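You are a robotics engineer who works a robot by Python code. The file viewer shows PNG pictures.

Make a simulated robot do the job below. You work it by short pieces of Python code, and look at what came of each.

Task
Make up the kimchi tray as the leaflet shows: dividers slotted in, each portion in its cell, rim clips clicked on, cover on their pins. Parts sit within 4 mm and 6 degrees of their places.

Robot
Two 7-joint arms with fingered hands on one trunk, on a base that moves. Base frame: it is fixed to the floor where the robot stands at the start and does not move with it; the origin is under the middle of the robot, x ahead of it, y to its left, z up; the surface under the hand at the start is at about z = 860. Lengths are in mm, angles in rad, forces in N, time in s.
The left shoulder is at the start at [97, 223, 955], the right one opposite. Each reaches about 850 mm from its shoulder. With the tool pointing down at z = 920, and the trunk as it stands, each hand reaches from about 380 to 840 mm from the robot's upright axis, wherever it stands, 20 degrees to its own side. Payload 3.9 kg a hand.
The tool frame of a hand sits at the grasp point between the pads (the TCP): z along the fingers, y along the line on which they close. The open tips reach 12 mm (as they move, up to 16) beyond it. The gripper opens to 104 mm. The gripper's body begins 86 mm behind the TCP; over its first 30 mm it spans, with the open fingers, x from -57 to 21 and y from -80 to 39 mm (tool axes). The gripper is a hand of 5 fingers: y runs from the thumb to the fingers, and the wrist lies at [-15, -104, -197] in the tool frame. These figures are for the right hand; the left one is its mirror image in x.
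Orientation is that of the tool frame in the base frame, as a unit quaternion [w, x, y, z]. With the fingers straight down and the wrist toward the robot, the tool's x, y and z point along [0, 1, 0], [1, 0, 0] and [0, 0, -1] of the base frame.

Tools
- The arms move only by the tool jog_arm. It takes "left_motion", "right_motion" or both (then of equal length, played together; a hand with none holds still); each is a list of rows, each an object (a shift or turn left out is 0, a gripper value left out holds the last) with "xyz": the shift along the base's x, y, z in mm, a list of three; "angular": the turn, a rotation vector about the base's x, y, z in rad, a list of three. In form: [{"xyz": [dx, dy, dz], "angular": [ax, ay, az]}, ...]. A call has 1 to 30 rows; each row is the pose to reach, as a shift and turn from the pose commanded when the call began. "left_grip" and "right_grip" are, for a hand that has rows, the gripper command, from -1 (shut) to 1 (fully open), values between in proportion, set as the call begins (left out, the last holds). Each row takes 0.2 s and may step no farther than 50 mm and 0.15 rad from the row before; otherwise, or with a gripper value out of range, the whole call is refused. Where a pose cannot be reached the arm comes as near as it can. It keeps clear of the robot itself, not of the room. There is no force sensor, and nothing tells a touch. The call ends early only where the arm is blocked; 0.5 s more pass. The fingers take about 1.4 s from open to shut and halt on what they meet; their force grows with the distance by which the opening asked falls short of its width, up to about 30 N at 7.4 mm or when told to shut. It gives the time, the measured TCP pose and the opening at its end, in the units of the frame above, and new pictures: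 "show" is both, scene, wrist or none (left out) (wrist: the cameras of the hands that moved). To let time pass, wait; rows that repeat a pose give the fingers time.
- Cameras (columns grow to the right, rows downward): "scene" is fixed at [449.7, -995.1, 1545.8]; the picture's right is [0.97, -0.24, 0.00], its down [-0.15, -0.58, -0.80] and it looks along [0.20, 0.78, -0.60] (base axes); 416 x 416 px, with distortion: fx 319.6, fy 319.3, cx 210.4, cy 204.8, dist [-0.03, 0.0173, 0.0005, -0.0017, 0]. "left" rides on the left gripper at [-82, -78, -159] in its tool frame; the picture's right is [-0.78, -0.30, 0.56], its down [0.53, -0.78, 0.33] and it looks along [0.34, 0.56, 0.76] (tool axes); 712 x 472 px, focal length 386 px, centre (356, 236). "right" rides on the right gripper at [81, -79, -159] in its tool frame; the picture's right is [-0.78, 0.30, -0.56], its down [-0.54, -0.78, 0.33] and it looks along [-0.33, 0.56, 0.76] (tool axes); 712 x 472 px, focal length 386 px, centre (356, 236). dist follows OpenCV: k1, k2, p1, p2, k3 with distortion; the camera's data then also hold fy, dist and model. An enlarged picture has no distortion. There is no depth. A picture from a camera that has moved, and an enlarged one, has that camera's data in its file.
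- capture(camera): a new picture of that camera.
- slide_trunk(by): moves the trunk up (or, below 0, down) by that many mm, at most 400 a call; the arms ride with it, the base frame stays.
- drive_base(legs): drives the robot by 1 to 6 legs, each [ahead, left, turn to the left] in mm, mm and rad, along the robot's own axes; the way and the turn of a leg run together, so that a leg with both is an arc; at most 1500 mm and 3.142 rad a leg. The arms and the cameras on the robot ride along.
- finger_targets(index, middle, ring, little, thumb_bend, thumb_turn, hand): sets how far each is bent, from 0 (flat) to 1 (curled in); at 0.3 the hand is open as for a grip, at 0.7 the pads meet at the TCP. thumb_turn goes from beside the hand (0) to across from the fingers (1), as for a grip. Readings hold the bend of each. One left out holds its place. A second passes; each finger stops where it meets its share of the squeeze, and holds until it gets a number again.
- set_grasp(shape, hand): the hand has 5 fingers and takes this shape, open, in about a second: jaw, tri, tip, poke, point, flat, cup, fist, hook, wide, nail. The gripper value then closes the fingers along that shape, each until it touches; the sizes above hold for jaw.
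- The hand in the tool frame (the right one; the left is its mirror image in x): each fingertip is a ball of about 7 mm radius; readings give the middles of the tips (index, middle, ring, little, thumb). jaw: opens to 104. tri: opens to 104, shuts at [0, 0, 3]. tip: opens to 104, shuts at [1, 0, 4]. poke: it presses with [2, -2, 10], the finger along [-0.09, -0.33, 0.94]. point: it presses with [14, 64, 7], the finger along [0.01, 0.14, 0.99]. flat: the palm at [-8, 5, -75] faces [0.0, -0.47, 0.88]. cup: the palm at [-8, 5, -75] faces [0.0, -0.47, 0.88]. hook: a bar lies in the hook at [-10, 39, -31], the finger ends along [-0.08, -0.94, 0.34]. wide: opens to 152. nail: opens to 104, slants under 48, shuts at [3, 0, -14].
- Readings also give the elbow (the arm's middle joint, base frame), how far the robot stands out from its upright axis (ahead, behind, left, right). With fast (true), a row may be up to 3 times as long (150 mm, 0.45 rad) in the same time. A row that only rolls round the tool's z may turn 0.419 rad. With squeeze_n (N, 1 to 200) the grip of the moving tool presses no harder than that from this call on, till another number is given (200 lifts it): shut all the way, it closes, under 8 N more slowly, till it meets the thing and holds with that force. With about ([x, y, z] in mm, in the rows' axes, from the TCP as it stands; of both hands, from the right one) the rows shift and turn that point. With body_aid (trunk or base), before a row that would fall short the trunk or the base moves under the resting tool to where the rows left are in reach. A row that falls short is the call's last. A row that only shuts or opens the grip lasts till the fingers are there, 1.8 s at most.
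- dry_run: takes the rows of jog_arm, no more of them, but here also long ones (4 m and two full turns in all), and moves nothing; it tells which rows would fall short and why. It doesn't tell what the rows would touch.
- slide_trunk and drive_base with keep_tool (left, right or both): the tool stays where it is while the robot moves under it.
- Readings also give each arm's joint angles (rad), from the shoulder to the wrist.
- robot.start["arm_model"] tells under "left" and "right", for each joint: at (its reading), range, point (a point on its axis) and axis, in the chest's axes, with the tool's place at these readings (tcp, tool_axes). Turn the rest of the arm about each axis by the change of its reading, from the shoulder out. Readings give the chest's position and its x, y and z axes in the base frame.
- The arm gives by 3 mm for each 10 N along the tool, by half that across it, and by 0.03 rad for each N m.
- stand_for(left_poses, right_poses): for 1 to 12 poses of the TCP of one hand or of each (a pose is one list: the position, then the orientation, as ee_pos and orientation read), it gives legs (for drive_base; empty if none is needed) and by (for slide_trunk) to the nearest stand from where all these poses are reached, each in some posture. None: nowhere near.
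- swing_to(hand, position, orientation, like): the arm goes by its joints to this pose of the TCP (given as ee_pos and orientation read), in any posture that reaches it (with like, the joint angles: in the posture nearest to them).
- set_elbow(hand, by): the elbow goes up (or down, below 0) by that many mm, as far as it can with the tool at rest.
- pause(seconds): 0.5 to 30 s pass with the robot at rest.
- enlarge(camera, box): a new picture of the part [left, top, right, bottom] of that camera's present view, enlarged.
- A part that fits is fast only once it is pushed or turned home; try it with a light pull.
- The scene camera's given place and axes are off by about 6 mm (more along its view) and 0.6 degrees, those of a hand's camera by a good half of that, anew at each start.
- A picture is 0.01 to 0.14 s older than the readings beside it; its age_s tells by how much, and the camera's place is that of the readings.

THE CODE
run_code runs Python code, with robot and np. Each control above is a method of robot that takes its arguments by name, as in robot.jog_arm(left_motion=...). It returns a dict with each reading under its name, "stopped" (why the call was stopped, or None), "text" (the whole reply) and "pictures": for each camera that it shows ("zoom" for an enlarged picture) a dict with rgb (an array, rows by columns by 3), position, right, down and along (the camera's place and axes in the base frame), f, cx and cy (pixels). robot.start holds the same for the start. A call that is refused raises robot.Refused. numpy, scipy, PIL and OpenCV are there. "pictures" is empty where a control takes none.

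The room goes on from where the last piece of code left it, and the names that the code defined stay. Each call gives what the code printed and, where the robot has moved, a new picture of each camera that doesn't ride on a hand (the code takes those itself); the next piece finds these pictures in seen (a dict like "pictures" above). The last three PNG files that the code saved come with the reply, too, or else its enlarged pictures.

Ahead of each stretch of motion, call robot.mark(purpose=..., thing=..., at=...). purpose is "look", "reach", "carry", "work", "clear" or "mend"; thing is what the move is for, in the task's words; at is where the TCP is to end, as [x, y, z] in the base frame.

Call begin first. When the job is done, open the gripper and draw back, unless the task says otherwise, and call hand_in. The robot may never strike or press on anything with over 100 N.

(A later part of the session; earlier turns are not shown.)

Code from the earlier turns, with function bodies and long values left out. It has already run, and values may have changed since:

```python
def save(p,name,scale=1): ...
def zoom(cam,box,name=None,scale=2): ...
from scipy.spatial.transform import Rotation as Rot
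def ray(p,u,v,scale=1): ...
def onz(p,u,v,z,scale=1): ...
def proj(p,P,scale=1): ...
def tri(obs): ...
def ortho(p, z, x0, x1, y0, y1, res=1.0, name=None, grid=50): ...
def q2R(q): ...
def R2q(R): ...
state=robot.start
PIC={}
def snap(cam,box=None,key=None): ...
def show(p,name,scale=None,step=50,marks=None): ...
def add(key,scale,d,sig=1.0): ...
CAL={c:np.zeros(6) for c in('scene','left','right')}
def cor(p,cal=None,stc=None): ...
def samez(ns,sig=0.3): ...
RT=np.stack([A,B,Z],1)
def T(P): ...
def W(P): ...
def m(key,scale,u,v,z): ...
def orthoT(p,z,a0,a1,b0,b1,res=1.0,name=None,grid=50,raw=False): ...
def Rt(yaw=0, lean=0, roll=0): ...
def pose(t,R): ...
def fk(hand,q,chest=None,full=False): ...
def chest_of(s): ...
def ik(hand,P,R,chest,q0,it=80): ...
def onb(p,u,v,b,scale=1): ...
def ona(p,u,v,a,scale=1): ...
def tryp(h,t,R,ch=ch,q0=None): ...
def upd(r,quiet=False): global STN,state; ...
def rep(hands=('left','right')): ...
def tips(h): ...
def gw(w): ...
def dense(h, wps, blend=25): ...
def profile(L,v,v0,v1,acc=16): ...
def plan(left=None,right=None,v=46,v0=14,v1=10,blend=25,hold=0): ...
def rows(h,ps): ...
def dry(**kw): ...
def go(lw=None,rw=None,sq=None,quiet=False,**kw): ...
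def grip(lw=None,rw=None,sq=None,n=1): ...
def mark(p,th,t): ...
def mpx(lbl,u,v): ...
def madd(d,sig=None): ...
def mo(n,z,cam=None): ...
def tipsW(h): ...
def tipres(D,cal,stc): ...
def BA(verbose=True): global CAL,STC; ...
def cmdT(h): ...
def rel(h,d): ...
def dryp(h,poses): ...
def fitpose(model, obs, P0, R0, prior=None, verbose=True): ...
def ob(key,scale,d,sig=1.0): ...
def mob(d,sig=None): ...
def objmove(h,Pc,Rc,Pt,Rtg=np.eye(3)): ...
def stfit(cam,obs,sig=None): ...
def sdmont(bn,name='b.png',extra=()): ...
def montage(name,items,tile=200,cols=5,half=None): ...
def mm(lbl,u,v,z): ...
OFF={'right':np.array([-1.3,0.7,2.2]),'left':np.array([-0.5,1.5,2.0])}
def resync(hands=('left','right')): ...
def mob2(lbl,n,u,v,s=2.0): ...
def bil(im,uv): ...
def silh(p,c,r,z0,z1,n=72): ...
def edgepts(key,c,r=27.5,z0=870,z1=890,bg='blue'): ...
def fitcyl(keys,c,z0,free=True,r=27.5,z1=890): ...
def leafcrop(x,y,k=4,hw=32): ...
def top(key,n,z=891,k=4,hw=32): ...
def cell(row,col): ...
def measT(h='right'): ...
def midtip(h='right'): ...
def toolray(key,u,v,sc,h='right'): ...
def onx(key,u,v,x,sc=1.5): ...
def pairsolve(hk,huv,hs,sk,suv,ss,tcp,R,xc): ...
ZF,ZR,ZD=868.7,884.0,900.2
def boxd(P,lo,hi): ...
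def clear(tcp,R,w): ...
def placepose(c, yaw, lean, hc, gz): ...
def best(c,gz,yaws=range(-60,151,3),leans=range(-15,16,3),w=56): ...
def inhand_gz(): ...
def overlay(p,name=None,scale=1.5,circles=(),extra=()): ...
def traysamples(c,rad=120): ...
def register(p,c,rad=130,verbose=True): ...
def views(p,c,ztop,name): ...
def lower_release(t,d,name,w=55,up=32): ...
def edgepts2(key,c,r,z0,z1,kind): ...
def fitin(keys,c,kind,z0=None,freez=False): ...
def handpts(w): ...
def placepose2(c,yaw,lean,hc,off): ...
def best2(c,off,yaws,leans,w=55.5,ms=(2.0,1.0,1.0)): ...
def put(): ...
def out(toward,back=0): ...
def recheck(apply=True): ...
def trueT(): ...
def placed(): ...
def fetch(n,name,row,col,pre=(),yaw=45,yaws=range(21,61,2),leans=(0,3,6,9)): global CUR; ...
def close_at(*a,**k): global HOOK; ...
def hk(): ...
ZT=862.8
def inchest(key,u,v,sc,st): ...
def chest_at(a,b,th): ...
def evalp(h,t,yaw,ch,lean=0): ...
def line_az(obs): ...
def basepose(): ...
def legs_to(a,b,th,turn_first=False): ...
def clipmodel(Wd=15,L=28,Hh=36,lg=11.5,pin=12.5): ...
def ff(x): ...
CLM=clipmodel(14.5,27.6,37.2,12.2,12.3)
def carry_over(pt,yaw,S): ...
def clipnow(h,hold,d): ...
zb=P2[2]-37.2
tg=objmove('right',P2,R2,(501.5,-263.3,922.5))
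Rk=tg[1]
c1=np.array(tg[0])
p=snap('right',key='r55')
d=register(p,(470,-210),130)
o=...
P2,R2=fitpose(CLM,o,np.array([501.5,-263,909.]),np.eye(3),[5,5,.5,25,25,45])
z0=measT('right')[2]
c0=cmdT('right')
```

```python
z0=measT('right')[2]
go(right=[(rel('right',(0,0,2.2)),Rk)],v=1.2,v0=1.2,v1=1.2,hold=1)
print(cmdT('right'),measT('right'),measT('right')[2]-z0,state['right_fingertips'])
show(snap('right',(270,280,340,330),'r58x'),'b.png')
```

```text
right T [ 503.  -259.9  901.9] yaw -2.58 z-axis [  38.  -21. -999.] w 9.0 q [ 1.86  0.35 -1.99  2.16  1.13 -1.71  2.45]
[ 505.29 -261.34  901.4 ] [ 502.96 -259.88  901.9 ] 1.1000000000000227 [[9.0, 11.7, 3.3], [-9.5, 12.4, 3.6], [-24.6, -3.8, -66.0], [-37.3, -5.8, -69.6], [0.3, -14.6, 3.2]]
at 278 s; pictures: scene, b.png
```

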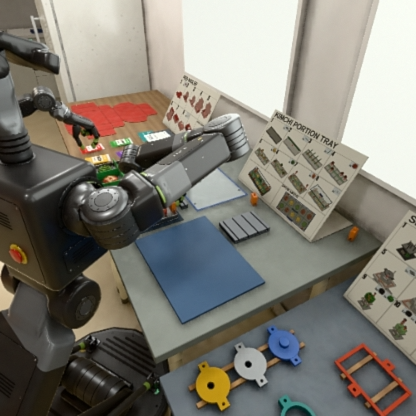

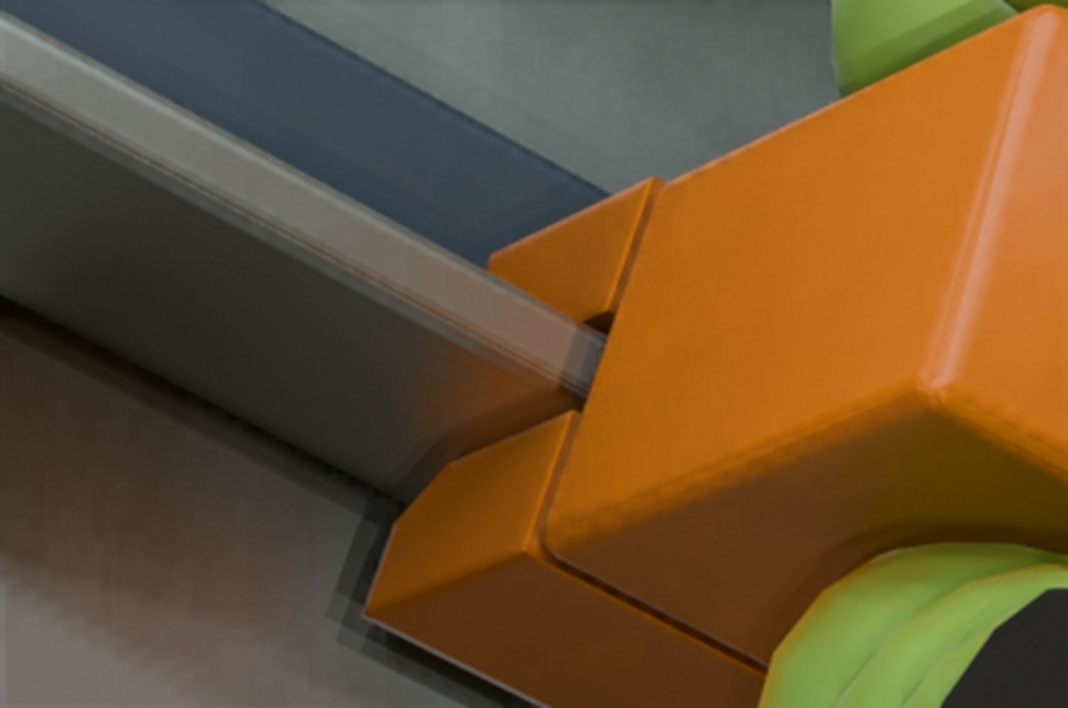

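```python
z0=measT('right')[2]
go(right=[(rel('right',(0,0,1.8)),Rk)],v=1.0,v0=1.0,v1=1.0,hold=0)
print(cmdT('right'),measT('right'),measT('right')[2]-z0,state['right_fingertips'])
show(snap('right',(270,280,340,330),'r59x'),'b.png')
```

```text
right T [ 503.  -259.9  904.6] yaw -2.58 z-axis [  38.  -21. -999.] w 9.8 q [ 1.87  0.35 -1.98  2.16  1.14 -1.71  2.45]
[ 505.29 -261.34  903.2 ] [ 502.96 -259.88  904.6 ] 2.7000000000000455 [[9.0, 11.7, 3.3], [-8.6, 13.4, 3.9], [-24.6, -6.7, -63.0], [-35.4, -7.2, -68.3], [-0.1, -12.7, 3.3]]
at 279 s; pictures: scene, b.png
```

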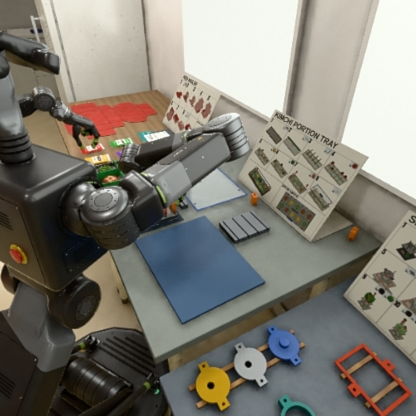

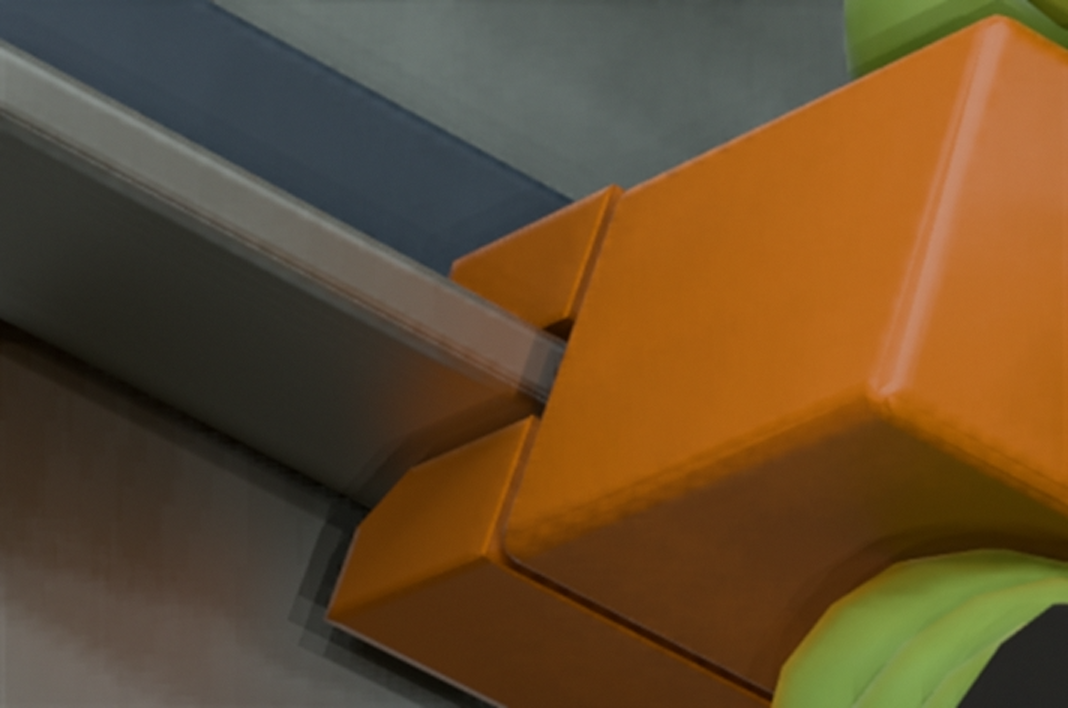

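```python
c0=cmdT('right')
mark('clear','rim clip 2',(c0[0],c0[1],955))
grip(rw=26)
go(right=[((c0[0],c0[1],935),Rk,10),((c0[0]+20,c0[1]-25,962),Rt(0))],v=30)
p=snap('right',key='r60'); d=register(p,(470,-210),130); show(p,'a.png')
show(snap('right',(180,300,400,472),'r60y'),'b.png')
```

```text
right T [ 503.2 -259.5  906.2] yaw -2.58 z-axis [  38.  -21. -999.] w 23.8 q [ 1.87  0.35 -1.98  2.16  1.14 -1.71  2.45]
right T [ 523.8 -282.9  964.3] yaw 0.24 z-axis [    0.     0. -1000.] w 23.8 q [ 2.02  0.54 -1.9   2.24  1.25 -1.67  2.25]
tray seen shifted by [-0.4  2.4  1.8] score 21.4
at 283 s; pictures: scene, a.png, b.png
```

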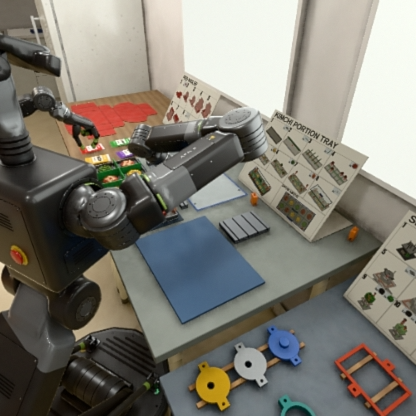

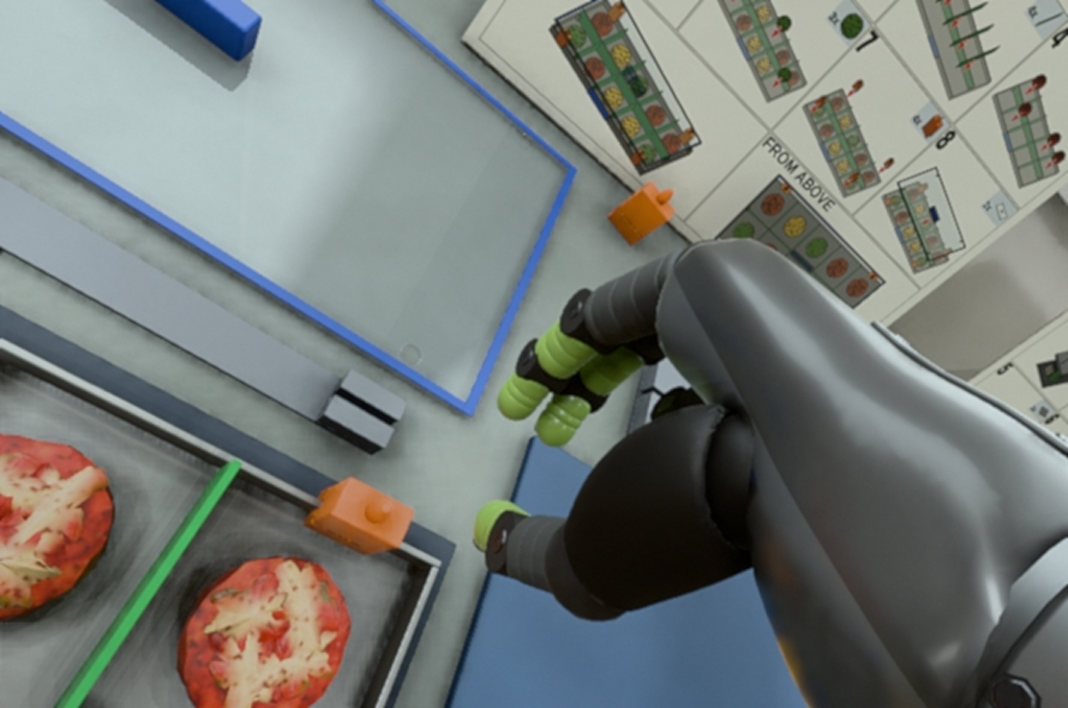

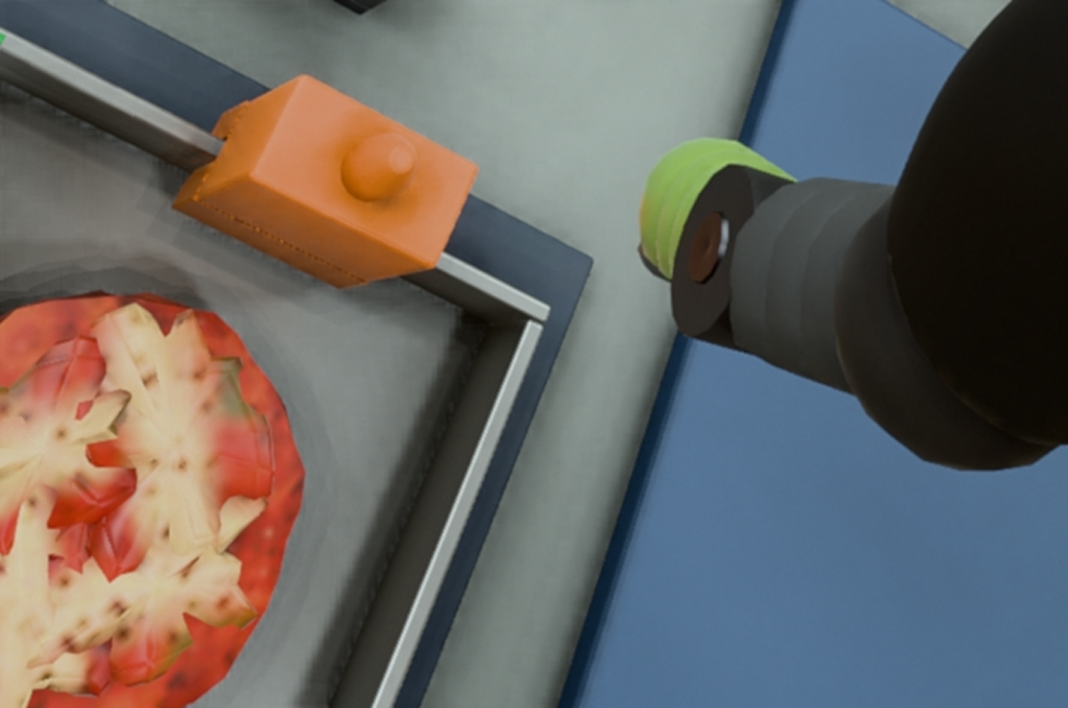

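```python
o=ob('r60y',1.5,dict(tFL=(303,73), tNL=(251,177), tFR=(480,167), tNR=(434,267), bNL=(173,206), bNR=(340,288), pin=(401,155)),1.2)
P2,R2=fitpose(CLM,o,np.array([501.5,-262.6,909.]),np.eye(3),[5,5,.3,25,25,45])
for u,v in [(550,309),(545,322),(530,322),(543,326),(388,706),(371,706)]: print((u,v),m('r60y',1.5,u,v,ZR))
show(snap('right',(250,200,350,290),'r60a'),'a.png'); show(snap('right',(320,60,400,130),'r60b'),'b.png'); show(snap('right',(385,100,475,175),'r60c'),'c.png')
```

```text
pos [ 501.77 -261.38  908.89] rot deg (a,b,z) [-0.33  0.27  0.11] sd [0.14 0.14 0.3  0.6  0.56 0.73] res [0.8 1.9 0.5 0.7 0.4 0.3 1.6]
(550, 309) [ 502.3 -303.   884. ]
(545, 322) [ 500.3 -303.   884. ]
(530, 322) [ 499.4 -300.8  884. ]
(543, 326) [ 499.7 -303.   884. ]
(388, 706) [ 448.1 -302.6  884. ]
(371, 706) [ 447.4 -300.4  884. ]
at 283 s; pictures: a.png, b.png, c.png
```

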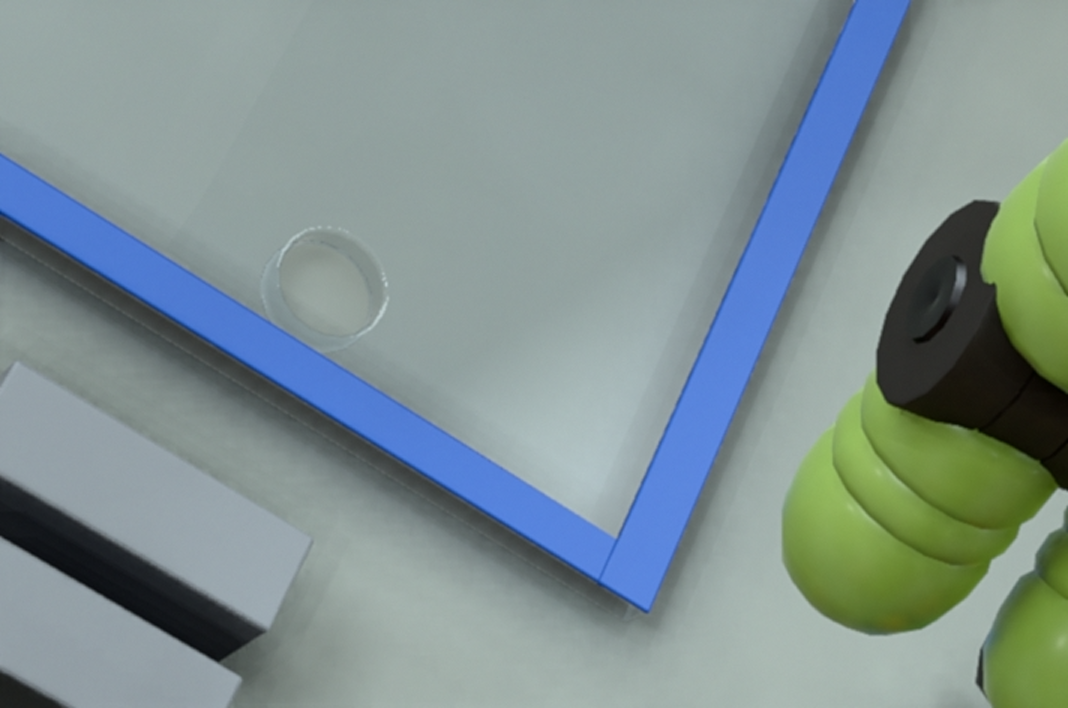

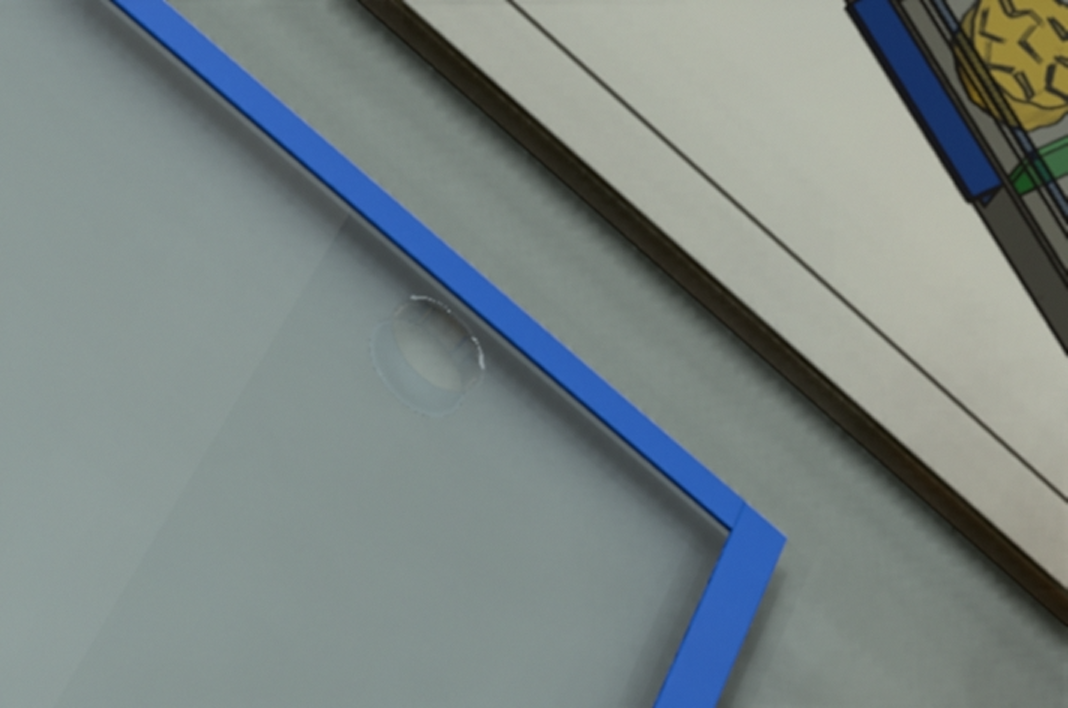

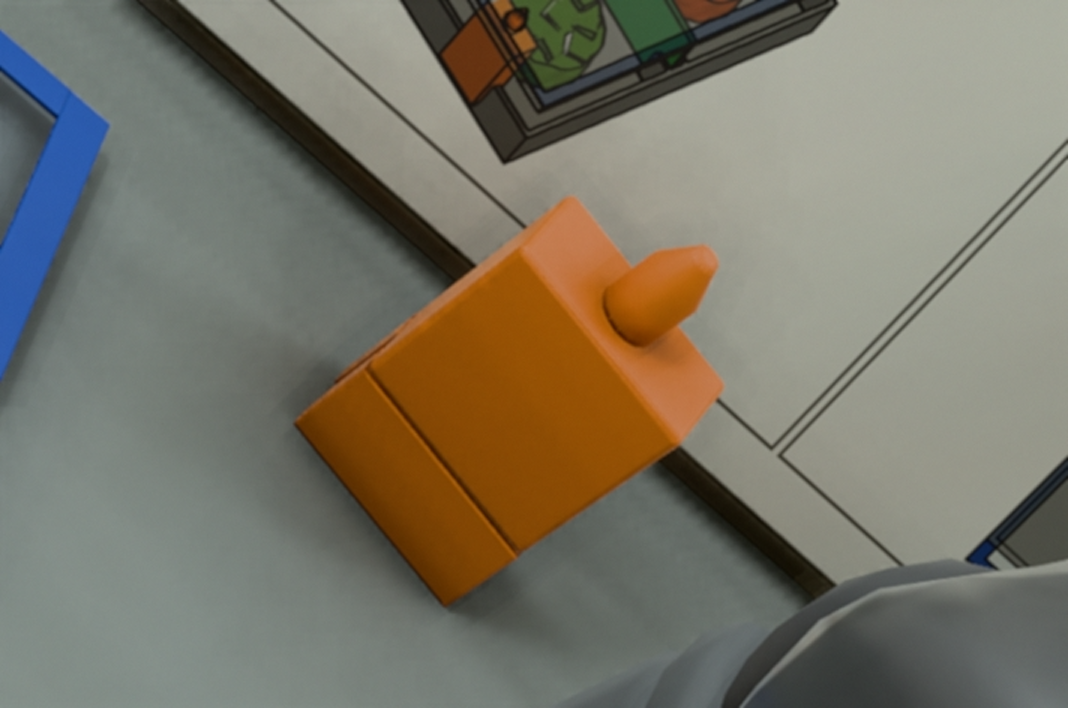

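```python
zc=865.8
cNR=m('r60a',1.5,649,612,zc+0.4); hNR=m('r60a',1.5,328,282,zc); cFR=m('r60b',1.5,787,540,zc+0.4); hFR=m('r60b',1.5,434,346,zc)
print(cNR,hNR,cFR,hFR,np.linalg.norm(hNR-hFR)); print(m('r60a',1.5,0,215,zc+.4),m('r60b',1.5,165,0,zc+.4))
o=ob('r60c',1.5,dict(tFL=(571,194), tNL=(522,249), tFR=(726,386), tNR=(679,447), bNL=(294,423), bNR=(447,607), mNL=(368,367), mNR=(518,554), pin=(710,256)),1.2)
PA,RA=fitpose(CLM,o,np.array([779.1,-347.9,900.]),Rot.from_rotvec([0,0,np.radians(-16)]).as_matrix(),[8,8,.5,1,1,45]); print(np.degrees(Rot.from_matrix(RA).as_rotvec()))
res=[]
for a in (-40,-10,20,50,80):
  for b in (-160,-110,-60,-10):
    for th in (0,10,20,30):
        ch=chest_at(a,b,th)
        e=[evalp('right',t,y,ch) for t,y in [((316,-261.6,901),90),((779,-348,893),-16),((501.8,107.6,901),0),((683,-68,882),0),((409,-77,925),0)]]
        if all(x[0] for x in e): res.append((min(x[1] for x in e),a,b,th,[x[1:] for x in e]))
for r_ in sorted(res,reverse=True)[:14]: print(r_)
```

```text
[ 576.4 -296.5  866.2] [ 588.2 -254.   865.8] [ 784.8 -295.9  866.2] [ 771.8 -253.7  865.8] 183.60024509787553
[ 575.8 -225.4  866.2] [ 784.9 -214.3  866.2]
pos [ 774.61 -347.55  899.03] rot deg (a,b,z) [-0.1  -0.39  0.24] sd [0.9  0.4  0.62 0.48 0.66 0.99] res [1.6 0.8 1.2 1.2 0.3 0.8 1.9 1.3 0.7]
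[ -0.05  -0.4  -15.76]
(0.22, 20, -60, 0, [(0.22, 2.3, 288), (0.32, 0.35, 585), (0.24, 1.39, 290), (0.55, 1.05, 471), (0.29, 2.23, 194)])
(0.2, -10, -60, 10, [(0.2, 2.31, 306), (0.46, 0.5, 600), (0.45, 1.45, 339), (0.76, 1.12, 488), (0.25, 2.27, 214)])
(0.2, -40, -60, 20, [(0.2, 2.31, 329), (0.52, 0.56, 618), (0.47, 1.52, 375), (0.84, 1.18, 498), (0.2, 2.31, 224)])
(0.16, -10, -110, 10, [(0.16, 2.36, 276), (0.51, 0.55, 588), (0.29, 1.24, 348), (0.62, 0.98, 496), (0.37, 2.15, 223)])
(0.15, -10, -10, 10, [(0.27, 2.24, 341), (0.31, 0.34, 615), (0.48, 1.62, 330), (0.86, 1.21, 482), (0.15, 2.36, 206)])
(0.15, -40, -110, 20, [(0.15, 2.37, 298), (0.58, 0.62, 605), (0.49, 1.33, 392), (0.83, 1.06, 507), (0.31, 2.2, 240)])
(0.13, -40, -160, 20, [(0.13, 2.39, 273), (0.58, 0.62, 595), (0.34, 1.08, 409), (0.69, 0.9, 520), (0.35, 2.07, 257)])
(0.12, 50, -60, 0, [(0.12, 2.4, 265), (0.75, 0.78, 556), (0.25, 1.49, 260), (0.61, 1.23, 441), (0.2, 2.31, 165)])
(0.11, -40, -10, 20, [(0.28, 2.23, 365), (0.38, 0.41, 635), (0.47, 1.69, 358), (0.87, 1.26, 494), (0.11, 2.4, 218)])
(0.1, 50, -10, 0, [(0.19, 2.33, 302), (0.68, 0.72, 572), (0.4, 1.67, 259), (0.75, 1.32, 441), (0.1, 2.41, 165)])
(0.1, 20, -60, 10, [(0.1, 2.41, 284), (0.81, 0.85, 571), (0.44, 1.55, 309), (0.78, 1.29, 458), (0.16, 2.35, 185)])
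(0.1, -10, -60, 20, [(0.1, 2.41, 308), (0.85, 0.88, 590), (0.43, 1.62, 346), (0.78, 1.35, 468), (0.12, 2.4, 195)])
(0.1, -10, -160, 10, [(0.14, 2.37, 253), (0.5, 0.53, 580), (0.1, 0.97, 360), (0.45, 0.79, 505), (0.37, 2.01, 232)])
(0.08, 50, -110, 0, [(0.08, 2.44, 234), (0.77, 0.81, 545), (0.09, 1.28, 269), (0.47, 1.1, 441), (0.33, 2.18, 165)])
at 283 s; pictures: none, as the robot has not moved
```

```python
mark('reach','rim clip 3',(949.3,-646.3,893))
upd(robot.set_grasp(shape='tip',hand='right'))
path=[((740,-640,968),Rt(10),70),((895,-662,948),Rt(15))]
dry(right=path)
go(right=path,rw=42)
print(state['right_fingertips'],T(state['right_elbow']))
p=snap('right',key='r61'); show(p,'a.png')
u,v=proj(cor(p),W((949.3,-646.3,888))); print(u,v)
show(snap('right',(u-70,v-55,u+70,v+55),'r61z'),'b.png')
```

```text
left T [322.6 127.9 985.1] yaw 5.01 z-axis [   -3.     0. -1000.] w 22.9 q [ 1.23  1.33 -0.97  1.95  1.49 -1.16  0.1 ]
right T [ 523.7 -283.3  963.9] yaw 0.24 z-axis [    0.     0. -1000.] w 94.5 q [ 2.02  0.53 -1.9   2.24  1.25 -1.67  2.25]
dry: every row is in reach
right fingertips at the last pose, as now bent (base frame): [[1075.0, -397.0, 947.0], [1028.0, -433.0, 996.0], [1033.0, -449.0, 1006.0], [1038.0, -459.0, 1012.0], [976.0, -452.0, 948.0]]
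right T [ 894.  -659.8  949.9] yaw 15.02 z-axis [   -1.    -1. -1000.] w 41.4 q [ 1.99  1.36 -2.05  1.16  1.61 -0.85  0.13]
[[0.0, 28.6, 4.4], [-8.2, -3.9, -47.5], [-24.8, -7.5, -55.1], [-36.3, -9.5, -62.4], [-0.8, -28.9, 3.3]] [ 508.84 -788.31 1168.9 ]
326.6776000419248 253.07630543824092
at 288 s; pictures: scene, a.png, b.png
```

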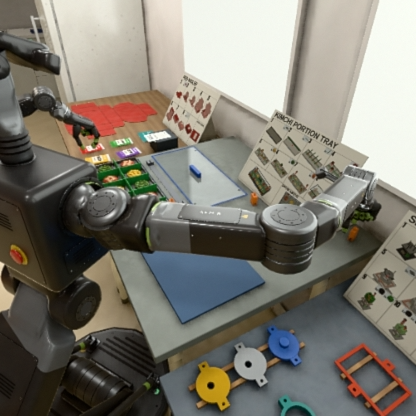

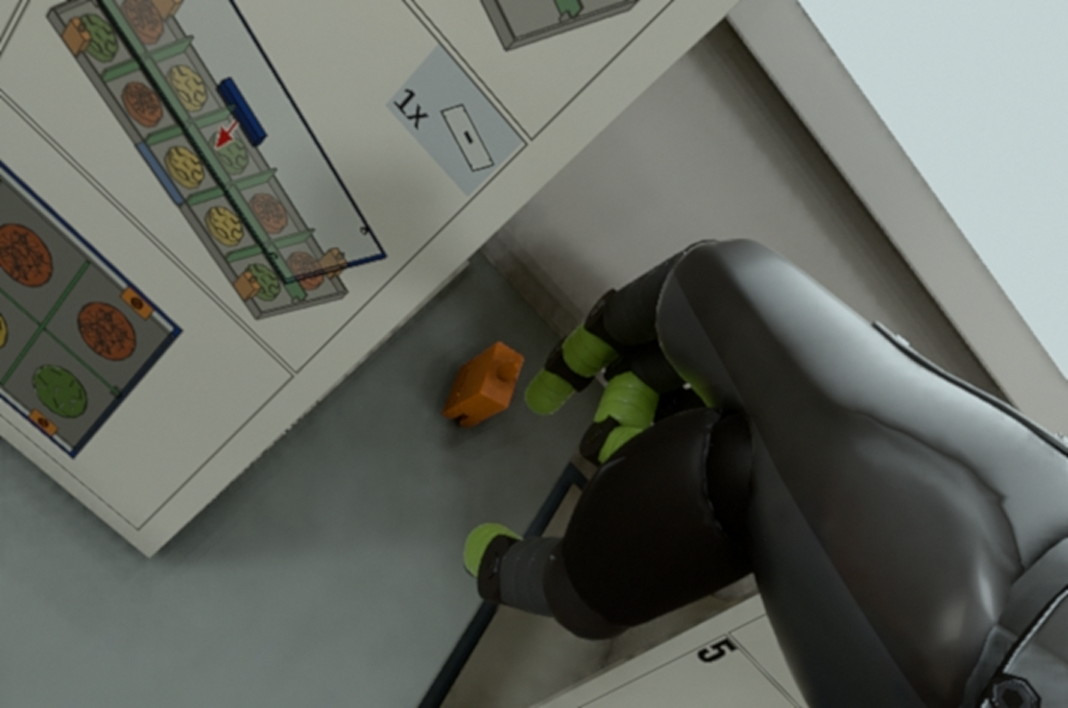

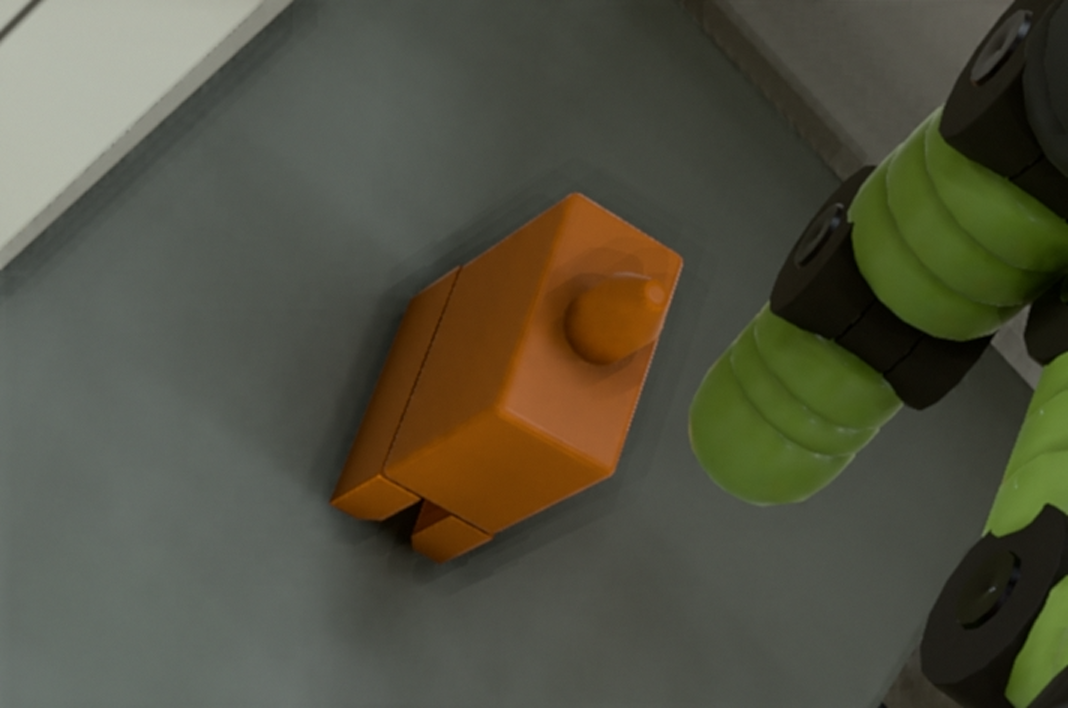

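```python
Rz=lambda d: Rot.from_rotvec([0,0,np.radians(d)]).as_matrix()
o=ob('r61z',1.5,dict(tNL=(576,191), tFL=(685,260), tNR=(500,411), tFR=(614,476), mNR=(383,474), bNR=(330,503), mFR=(493,537), bFR=(442,565), mNL=(459,267), bNL=(412,297), pin=(654,293)),1.2)
PC,RC=fitpose(CLM,o,np.array([949.3,-646.3,899.]),Rz(-75),[8,8,1.5,2,2,45]); yC=np.degrees(Rot.from_matrix(RC).as_rotvec())[2]+90; print(yC)
print(measT('right')-cmdT('right'))
print(m('r61',1.5,480,248,ZT),m('r61',1.5,600,378,ZT),m('r61',1.5,150,556,ZT))
```

```text
pos [ 948.21 -646.82  900.  ] rot deg (a,b,z) [0.14 0.36 3.35] sd [0.55 0.19 0.8  0.43 0.5  0.53] res [0.3 1.1 1.6 0.4 0.7 1.1 0.7 1.9 1.3 2.  2.5]
18.346531342529687
[-1.03  2.23  1.9 ]
[1023.1 -598.4  862.8] [1024.  -701.5  862.8] [ 816.4 -600.4  862.8]
at 288 s; pictures: none, as the robot has not moved
```

```python
gC=np.array([948.1,-646.5,894.0]); c=gC-np.array([-0.7,1.6,1.7]); R=Rt(18.3)
go(right=[((c[0],c[1],940),R,14),(tuple(c),R)],v=28)
print(measT('right'),state['right_fingertips'])
show(snap('right',(250,220,430,400),'r62z'),'a.png')
```

```text
right T [ 947.3 -644.7  892.4] yaw 18.05 z-axis [   -3.    -3. -1000.] w 41.4 q [ 1.71  1.11 -2.01  0.73  2.02 -0.72 -0.24]
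[ 947.33 -644.67  892.4 ] [[0.0, 28.6, 4.4], [-8.2, -3.9, -47.5], [-24.8, -7.5, -55.1], [-36.3, -9.5, -62.4], [-0.8, -28.9, 3.3]]
at 289 s; pictures: scene, a.png
```

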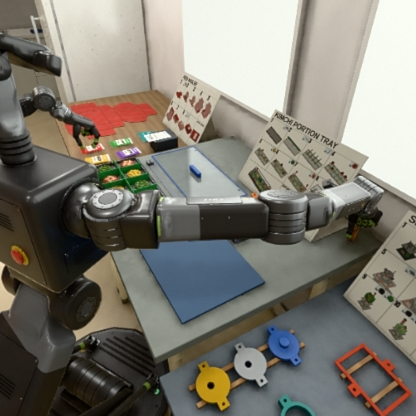

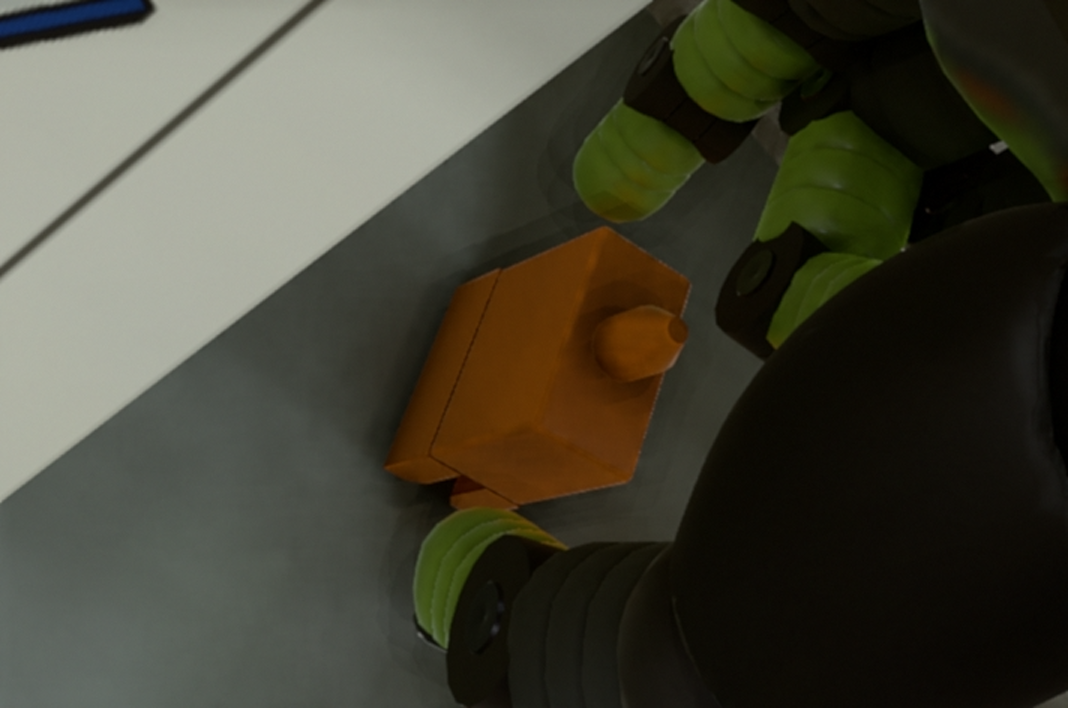

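```python
o=ob('r62z',1.5,dict(tNL=(606,224), tFL=(693,284), tNR=(534,429), tFR=(630,484), mNR=(429,455), bNR=(385,467), mFR=(519,508), mNL=(500,268), bNL=(460,287), pin=(678,329)),1.2)
P2,R2=fitpose(CLM,o,PC,RC,[8,8,1.5,2,2,45])
Rn=RT.T@q2R(state['right_orientation']); print('clip in tool',Rn.T@(P2-measT('right')))
tw=[W(t) for t in tips('right')]
show(PIC['r62z'],'a.png',marks=[proj(cor(PIC['r62z']),t) for t in tw])
print(CAL)
```

```text
pos [ 946.61 -646.99  900.05] rot deg (a,b,z) [-0.09 -0.49 -0.36] sd [0.43 0.27 0.7  0.52 0.54 0.66] res [0.3 1.2 0.9 0.2 0.3 0.1 1.1 1.2 0.9 1.2]
clip in tool [-1.99 -1.44 -7.64]
{'scene': array([ 0.16,  5.2 , -4.13, -2.2 , 14.65, -4.97]), 'left': array([-1.41, -0.8 ,  7.02,  3.22,  1.94, -0.75]), 'right': array([ 0.02,  0.23,  2.23, -3.19,  1.92, -3.56])}
at 289 s; pictures: a.png
```

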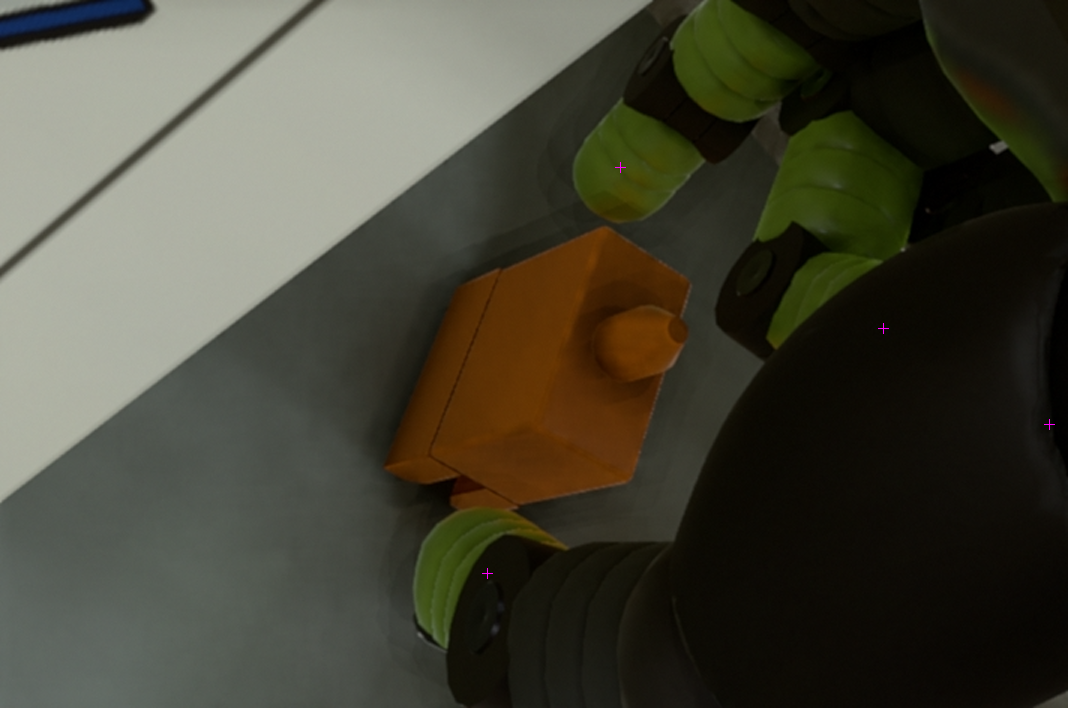

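```python
close_at(measT('right')+[0.2,-1.4,0.8],21,18)
print(state['right_fingertips'])
mark('carry','rim clip 3',(496,-457,965))
c0=cmdT('right')
go(right=[((c0[0]-1,c0[1],935),None,15),((c0[0]-45,c0[1]-12,955),None)],v=25,v0=8)
print(state['right_fingertips'])
show(snap('right',(250,220,430,400),'r63z'),'a.png')
```

```text
corr [ 0.2 -1.4  0.8]
right T [ 948.  -646.8  893.7] yaw 18.05 z-axis [   -3.    -3. -1000.] w 26.4 q [ 1.72  1.11 -2.01  0.72  2.02 -0.73 -0.24]
[[-0.6, 18.6, 2.6], [-8.3, -3.5, -50.0], [-24.8, -6.4, -57.8], [-36.3, -8.3, -63.2], [0.5, -19.0, 1.9]]
right T [ 902.7 -657.9  956.1] yaw 18.05 z-axis [   -1.    -4. -1000.] w 24.0 q [ 2.06  1.32 -2.13  1.09  1.73 -0.84 -0.  ]
[[1.2, 18.4, 4.3], [-8.9, -2.0, -59.0], [-25.0, -4.0, -65.5], [-36.4, -6.1, -71.4], [0.5, -19.7, 3.5]]
at 292 s; pictures: scene, a.png
```

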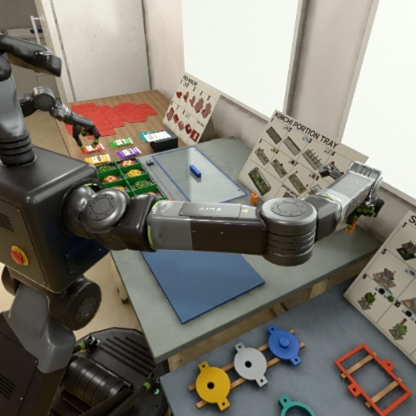

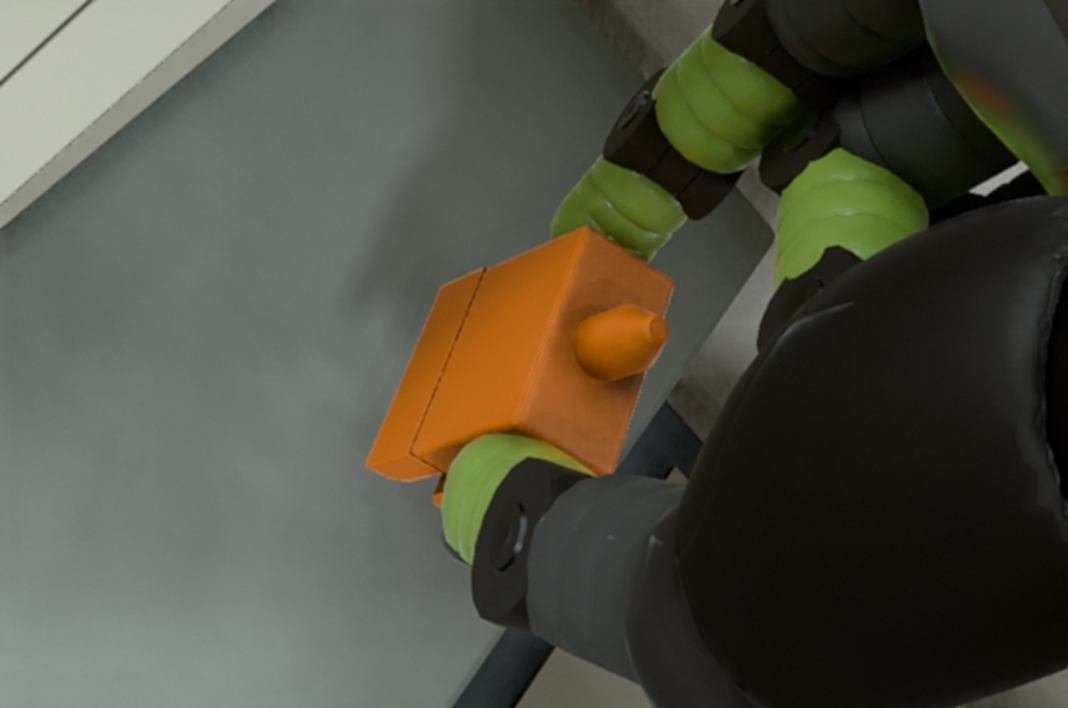

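```python
S5=(-10,-60,10)
a0,b0,t0=basepose(); dth=t0-S5[2]
relv=Rz(dth)@np.array([316-S5[0],-268-S5[1],0]); pre=(a0+relv[0],b0+relv[1],962); print(pre,90+dth)
path=[((760,-640,968),Rt(35),80),(pre,Rt(90+dth))]
dry(right=path)
D=np.array([S5[0]-a0,S5[1]-b0,0]); h=np.radians(-dth)/2
leg=Rz(-(t0-dth/2))@D/(np.sin(h)/h); print(leg)
```

```text
(np.float64(499.16719977217036), np.float64(-461.28174610712637), 962) 113.16172231877984
dry: every row is in reach
right fingertips at the last pose, as now bent (base frame): [[583.0, -311.0, 960.0], [603.0, -321.0, 1023.0], [617.0, -313.0, 1030.0], [627.0, -307.0, 1035.0], [606.0, -340.0, 961.0]]
[  5.78 363.98   0.  ]
at 292 s; pictures: scene
```

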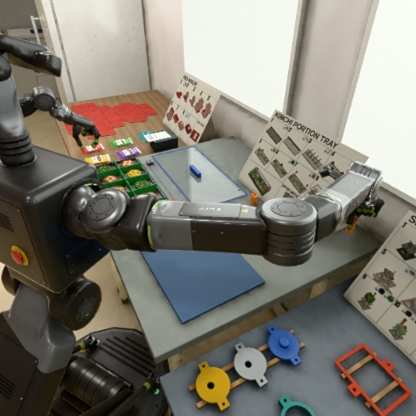

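```python
mark('carry','rim clip 3',(316,-262,935))
go(right=path)
print(OFF, state['right_fingertips'])
r=upd(robot.drive_base(legs=[[float(leg[0]),float(leg[1]),float(np.radians(-dth))]])); print(r['stopped']); resync()
print(basepose())
p=snap('right',key='r64'); show(p,'a.png')
```

```text
right T [ 498.  -459.   964.2] yaw 113.15 z-axis [    2.    -2. -1000.] w 24.2 q [ 2.16  1.59 -2.03  2.32  2.03 -1.13 -0.74]
{'right': array([-1.3,  0.7,  2.2]), 'left': array([-0.5,  1.5,  2. ])} [[-0.5, 18.3, 2.7], [-8.9, -2.0, -59.0], [-25.0, -4.0, -65.5], [-36.4, -6.1, -71.4], [0.5, -19.7, 3.5]]
left T [384.8 344.5 985.7] yaw -18.35 z-axis [   -5.     2. -1000.] w 22.9 q [ 1.24  1.33 -0.99  1.95  1.49 -1.15  0.1 ]
right T [ 315.1 -263.4  963.8] yaw 89.84 z-axis [    3.    -4. -1000.] w 24.6 q [ 2.16  1.59 -2.03  2.32  2.03 -1.13 -0.75]
None
(np.float64(-11.244341452268545), np.float64(-62.23194344791745), np.float64(10.014227395494574))
at 299 s; pictures: scene, a.png
```

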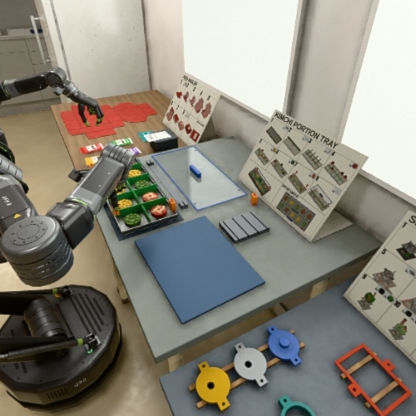

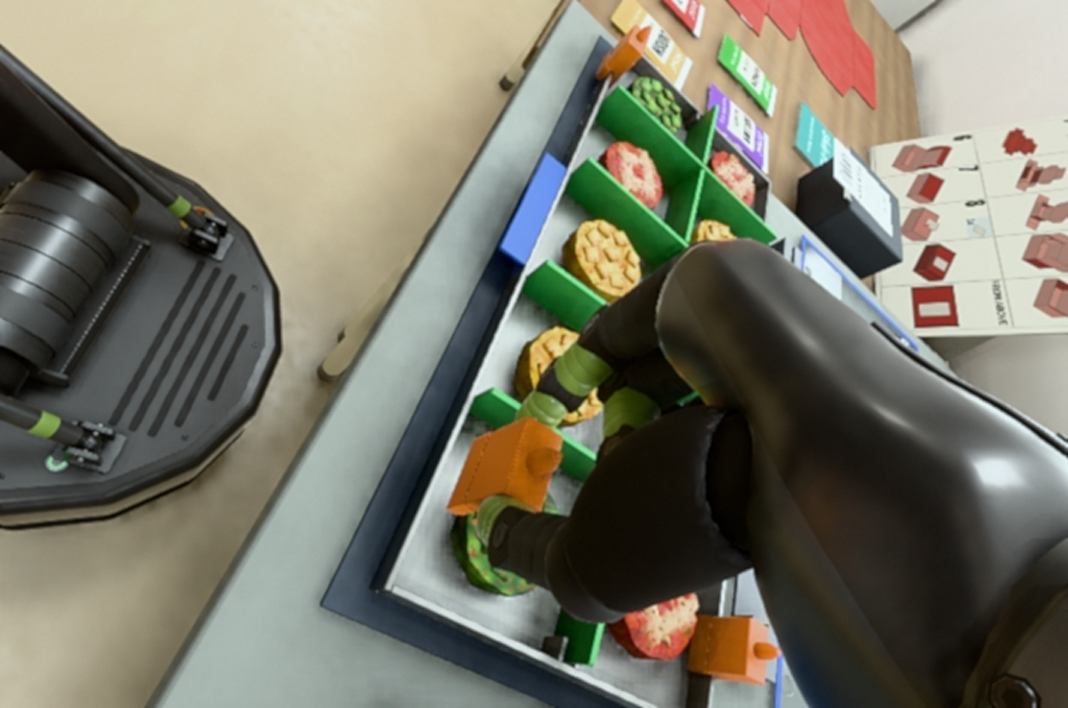

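```python
d=register(PIC['r64'],(340,-220),150); overlay(PIC['r64'],'b.png')
show(snap('right',(280,260,400,360),'r64y'),'a.png')
```

```text
tray seen shifted by [-0.6 -3.5  2. ] score 23.9
at 299 s; pictures: b.png, a.png
```

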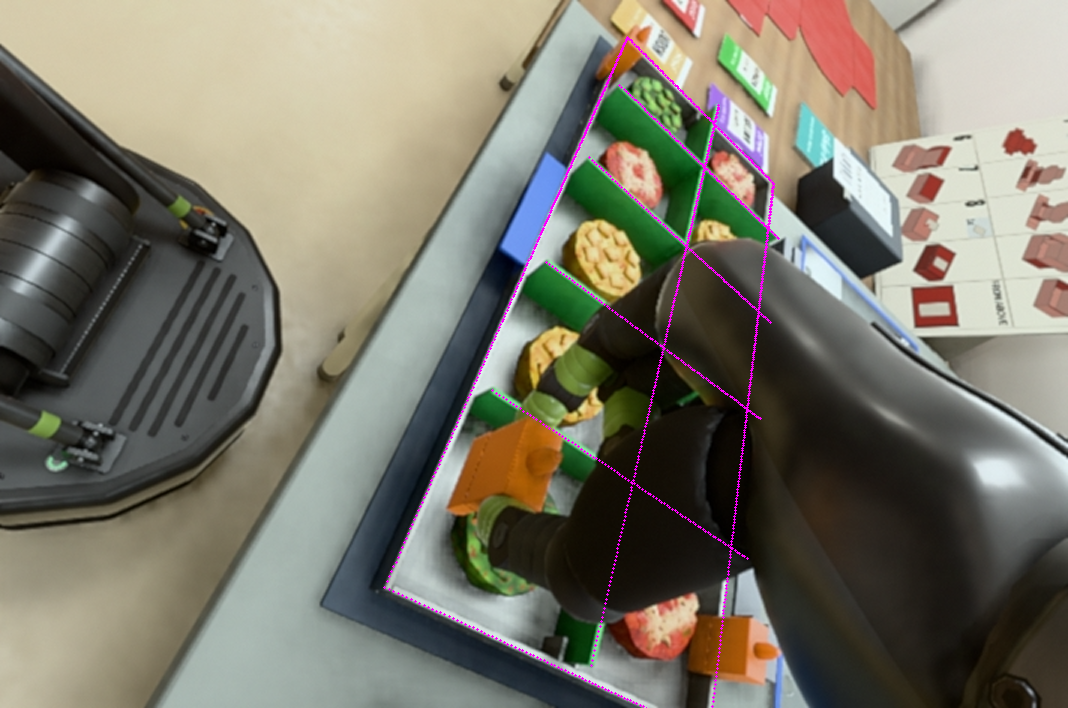

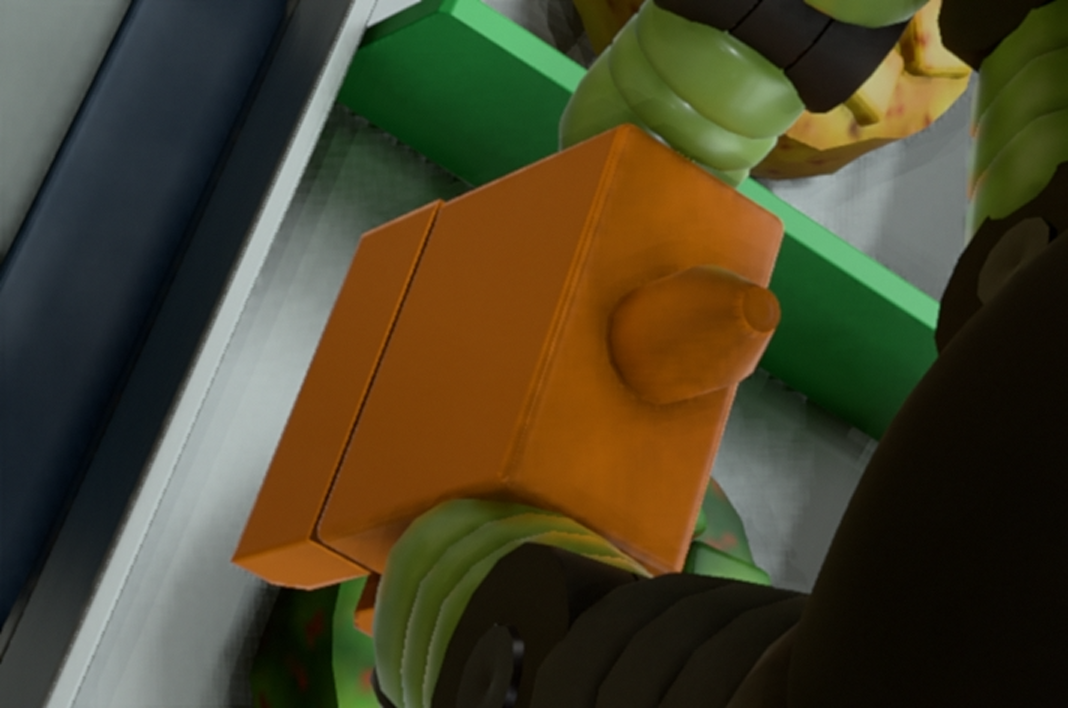

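```python
Tt=measT('right')-d
o=ob('r64y',1.5,dict(tNL=(624,121), tFL=(787,220), tNR=(503,481), mNR=(311,540), bNR=(232,560), mNL=(441,200), bNL=(361,238), pin=(760,308)),1.5)
Pp,Rp=fitpose(CLM,o,Tt+[0,0,7],np.eye(3),[5,5,1.5,25,25,25]); print(Pp-Tt)
tg=objmove('right',Pp,Rp,(316,-261.3,925.5)); print(tg[0],cmdT('right')); Rk=tg[1]
dry(right=[tg])
go(right=[tg],v=25,hold=1)
p=snap('right',key='r65'); d=register(p,(340,-220),150); overlay(p,'c.png')
show(snap('right',(270,260,400,360),'r65y'),'a.png'); show(snap('right',(250,300,370,420),'r65x'),'b.png'); print(state['right_fingertips'])
```

```text
pos [ 315.1  -264.56  968.39] rot deg (a,b,z) [-1.02  0.63  0.36] sd [0.32 0.3  0.62 0.38 0.43 0.51] res [1.1 1.1 1.  1.  0.3 1.  0.2 0.5]
[-0.54 -4.66  6.62]
(np.float64(317.3665348780119), np.float64(-260.70401748670986), np.float64(918.7342378531001)) [ 316.39 -264.07  961.6 ]
dry: every row is in reach
right fingertips at the last pose, as now bent (base frame): [[365.0, -159.0, 918.0], [378.0, -177.0, 980.0], [394.0, -176.0, 987.0], [406.0, -175.0, 993.0], [373.0, -195.0, 918.0]]
right T [ 314.7 -261.4  920.7] yaw 89.28 z-axis [   12.    13. -1000.] w 24.6 q [ 2.05  1.59 -2.1   2.32  1.94 -0.99 -0.8 ]
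tray seen shifted by [ 1.  -2.9  1.6] score 20.2
[[-0.5, 18.3, 2.7], [-8.9, -2.0, -59.0], [-25.0, -4.0, -65.5], [-36.4, -6.1, -71.4], [0.5, -19.7, 3.5]]
at 300 s; pictures: scene, c.png, a.png, b.png
```

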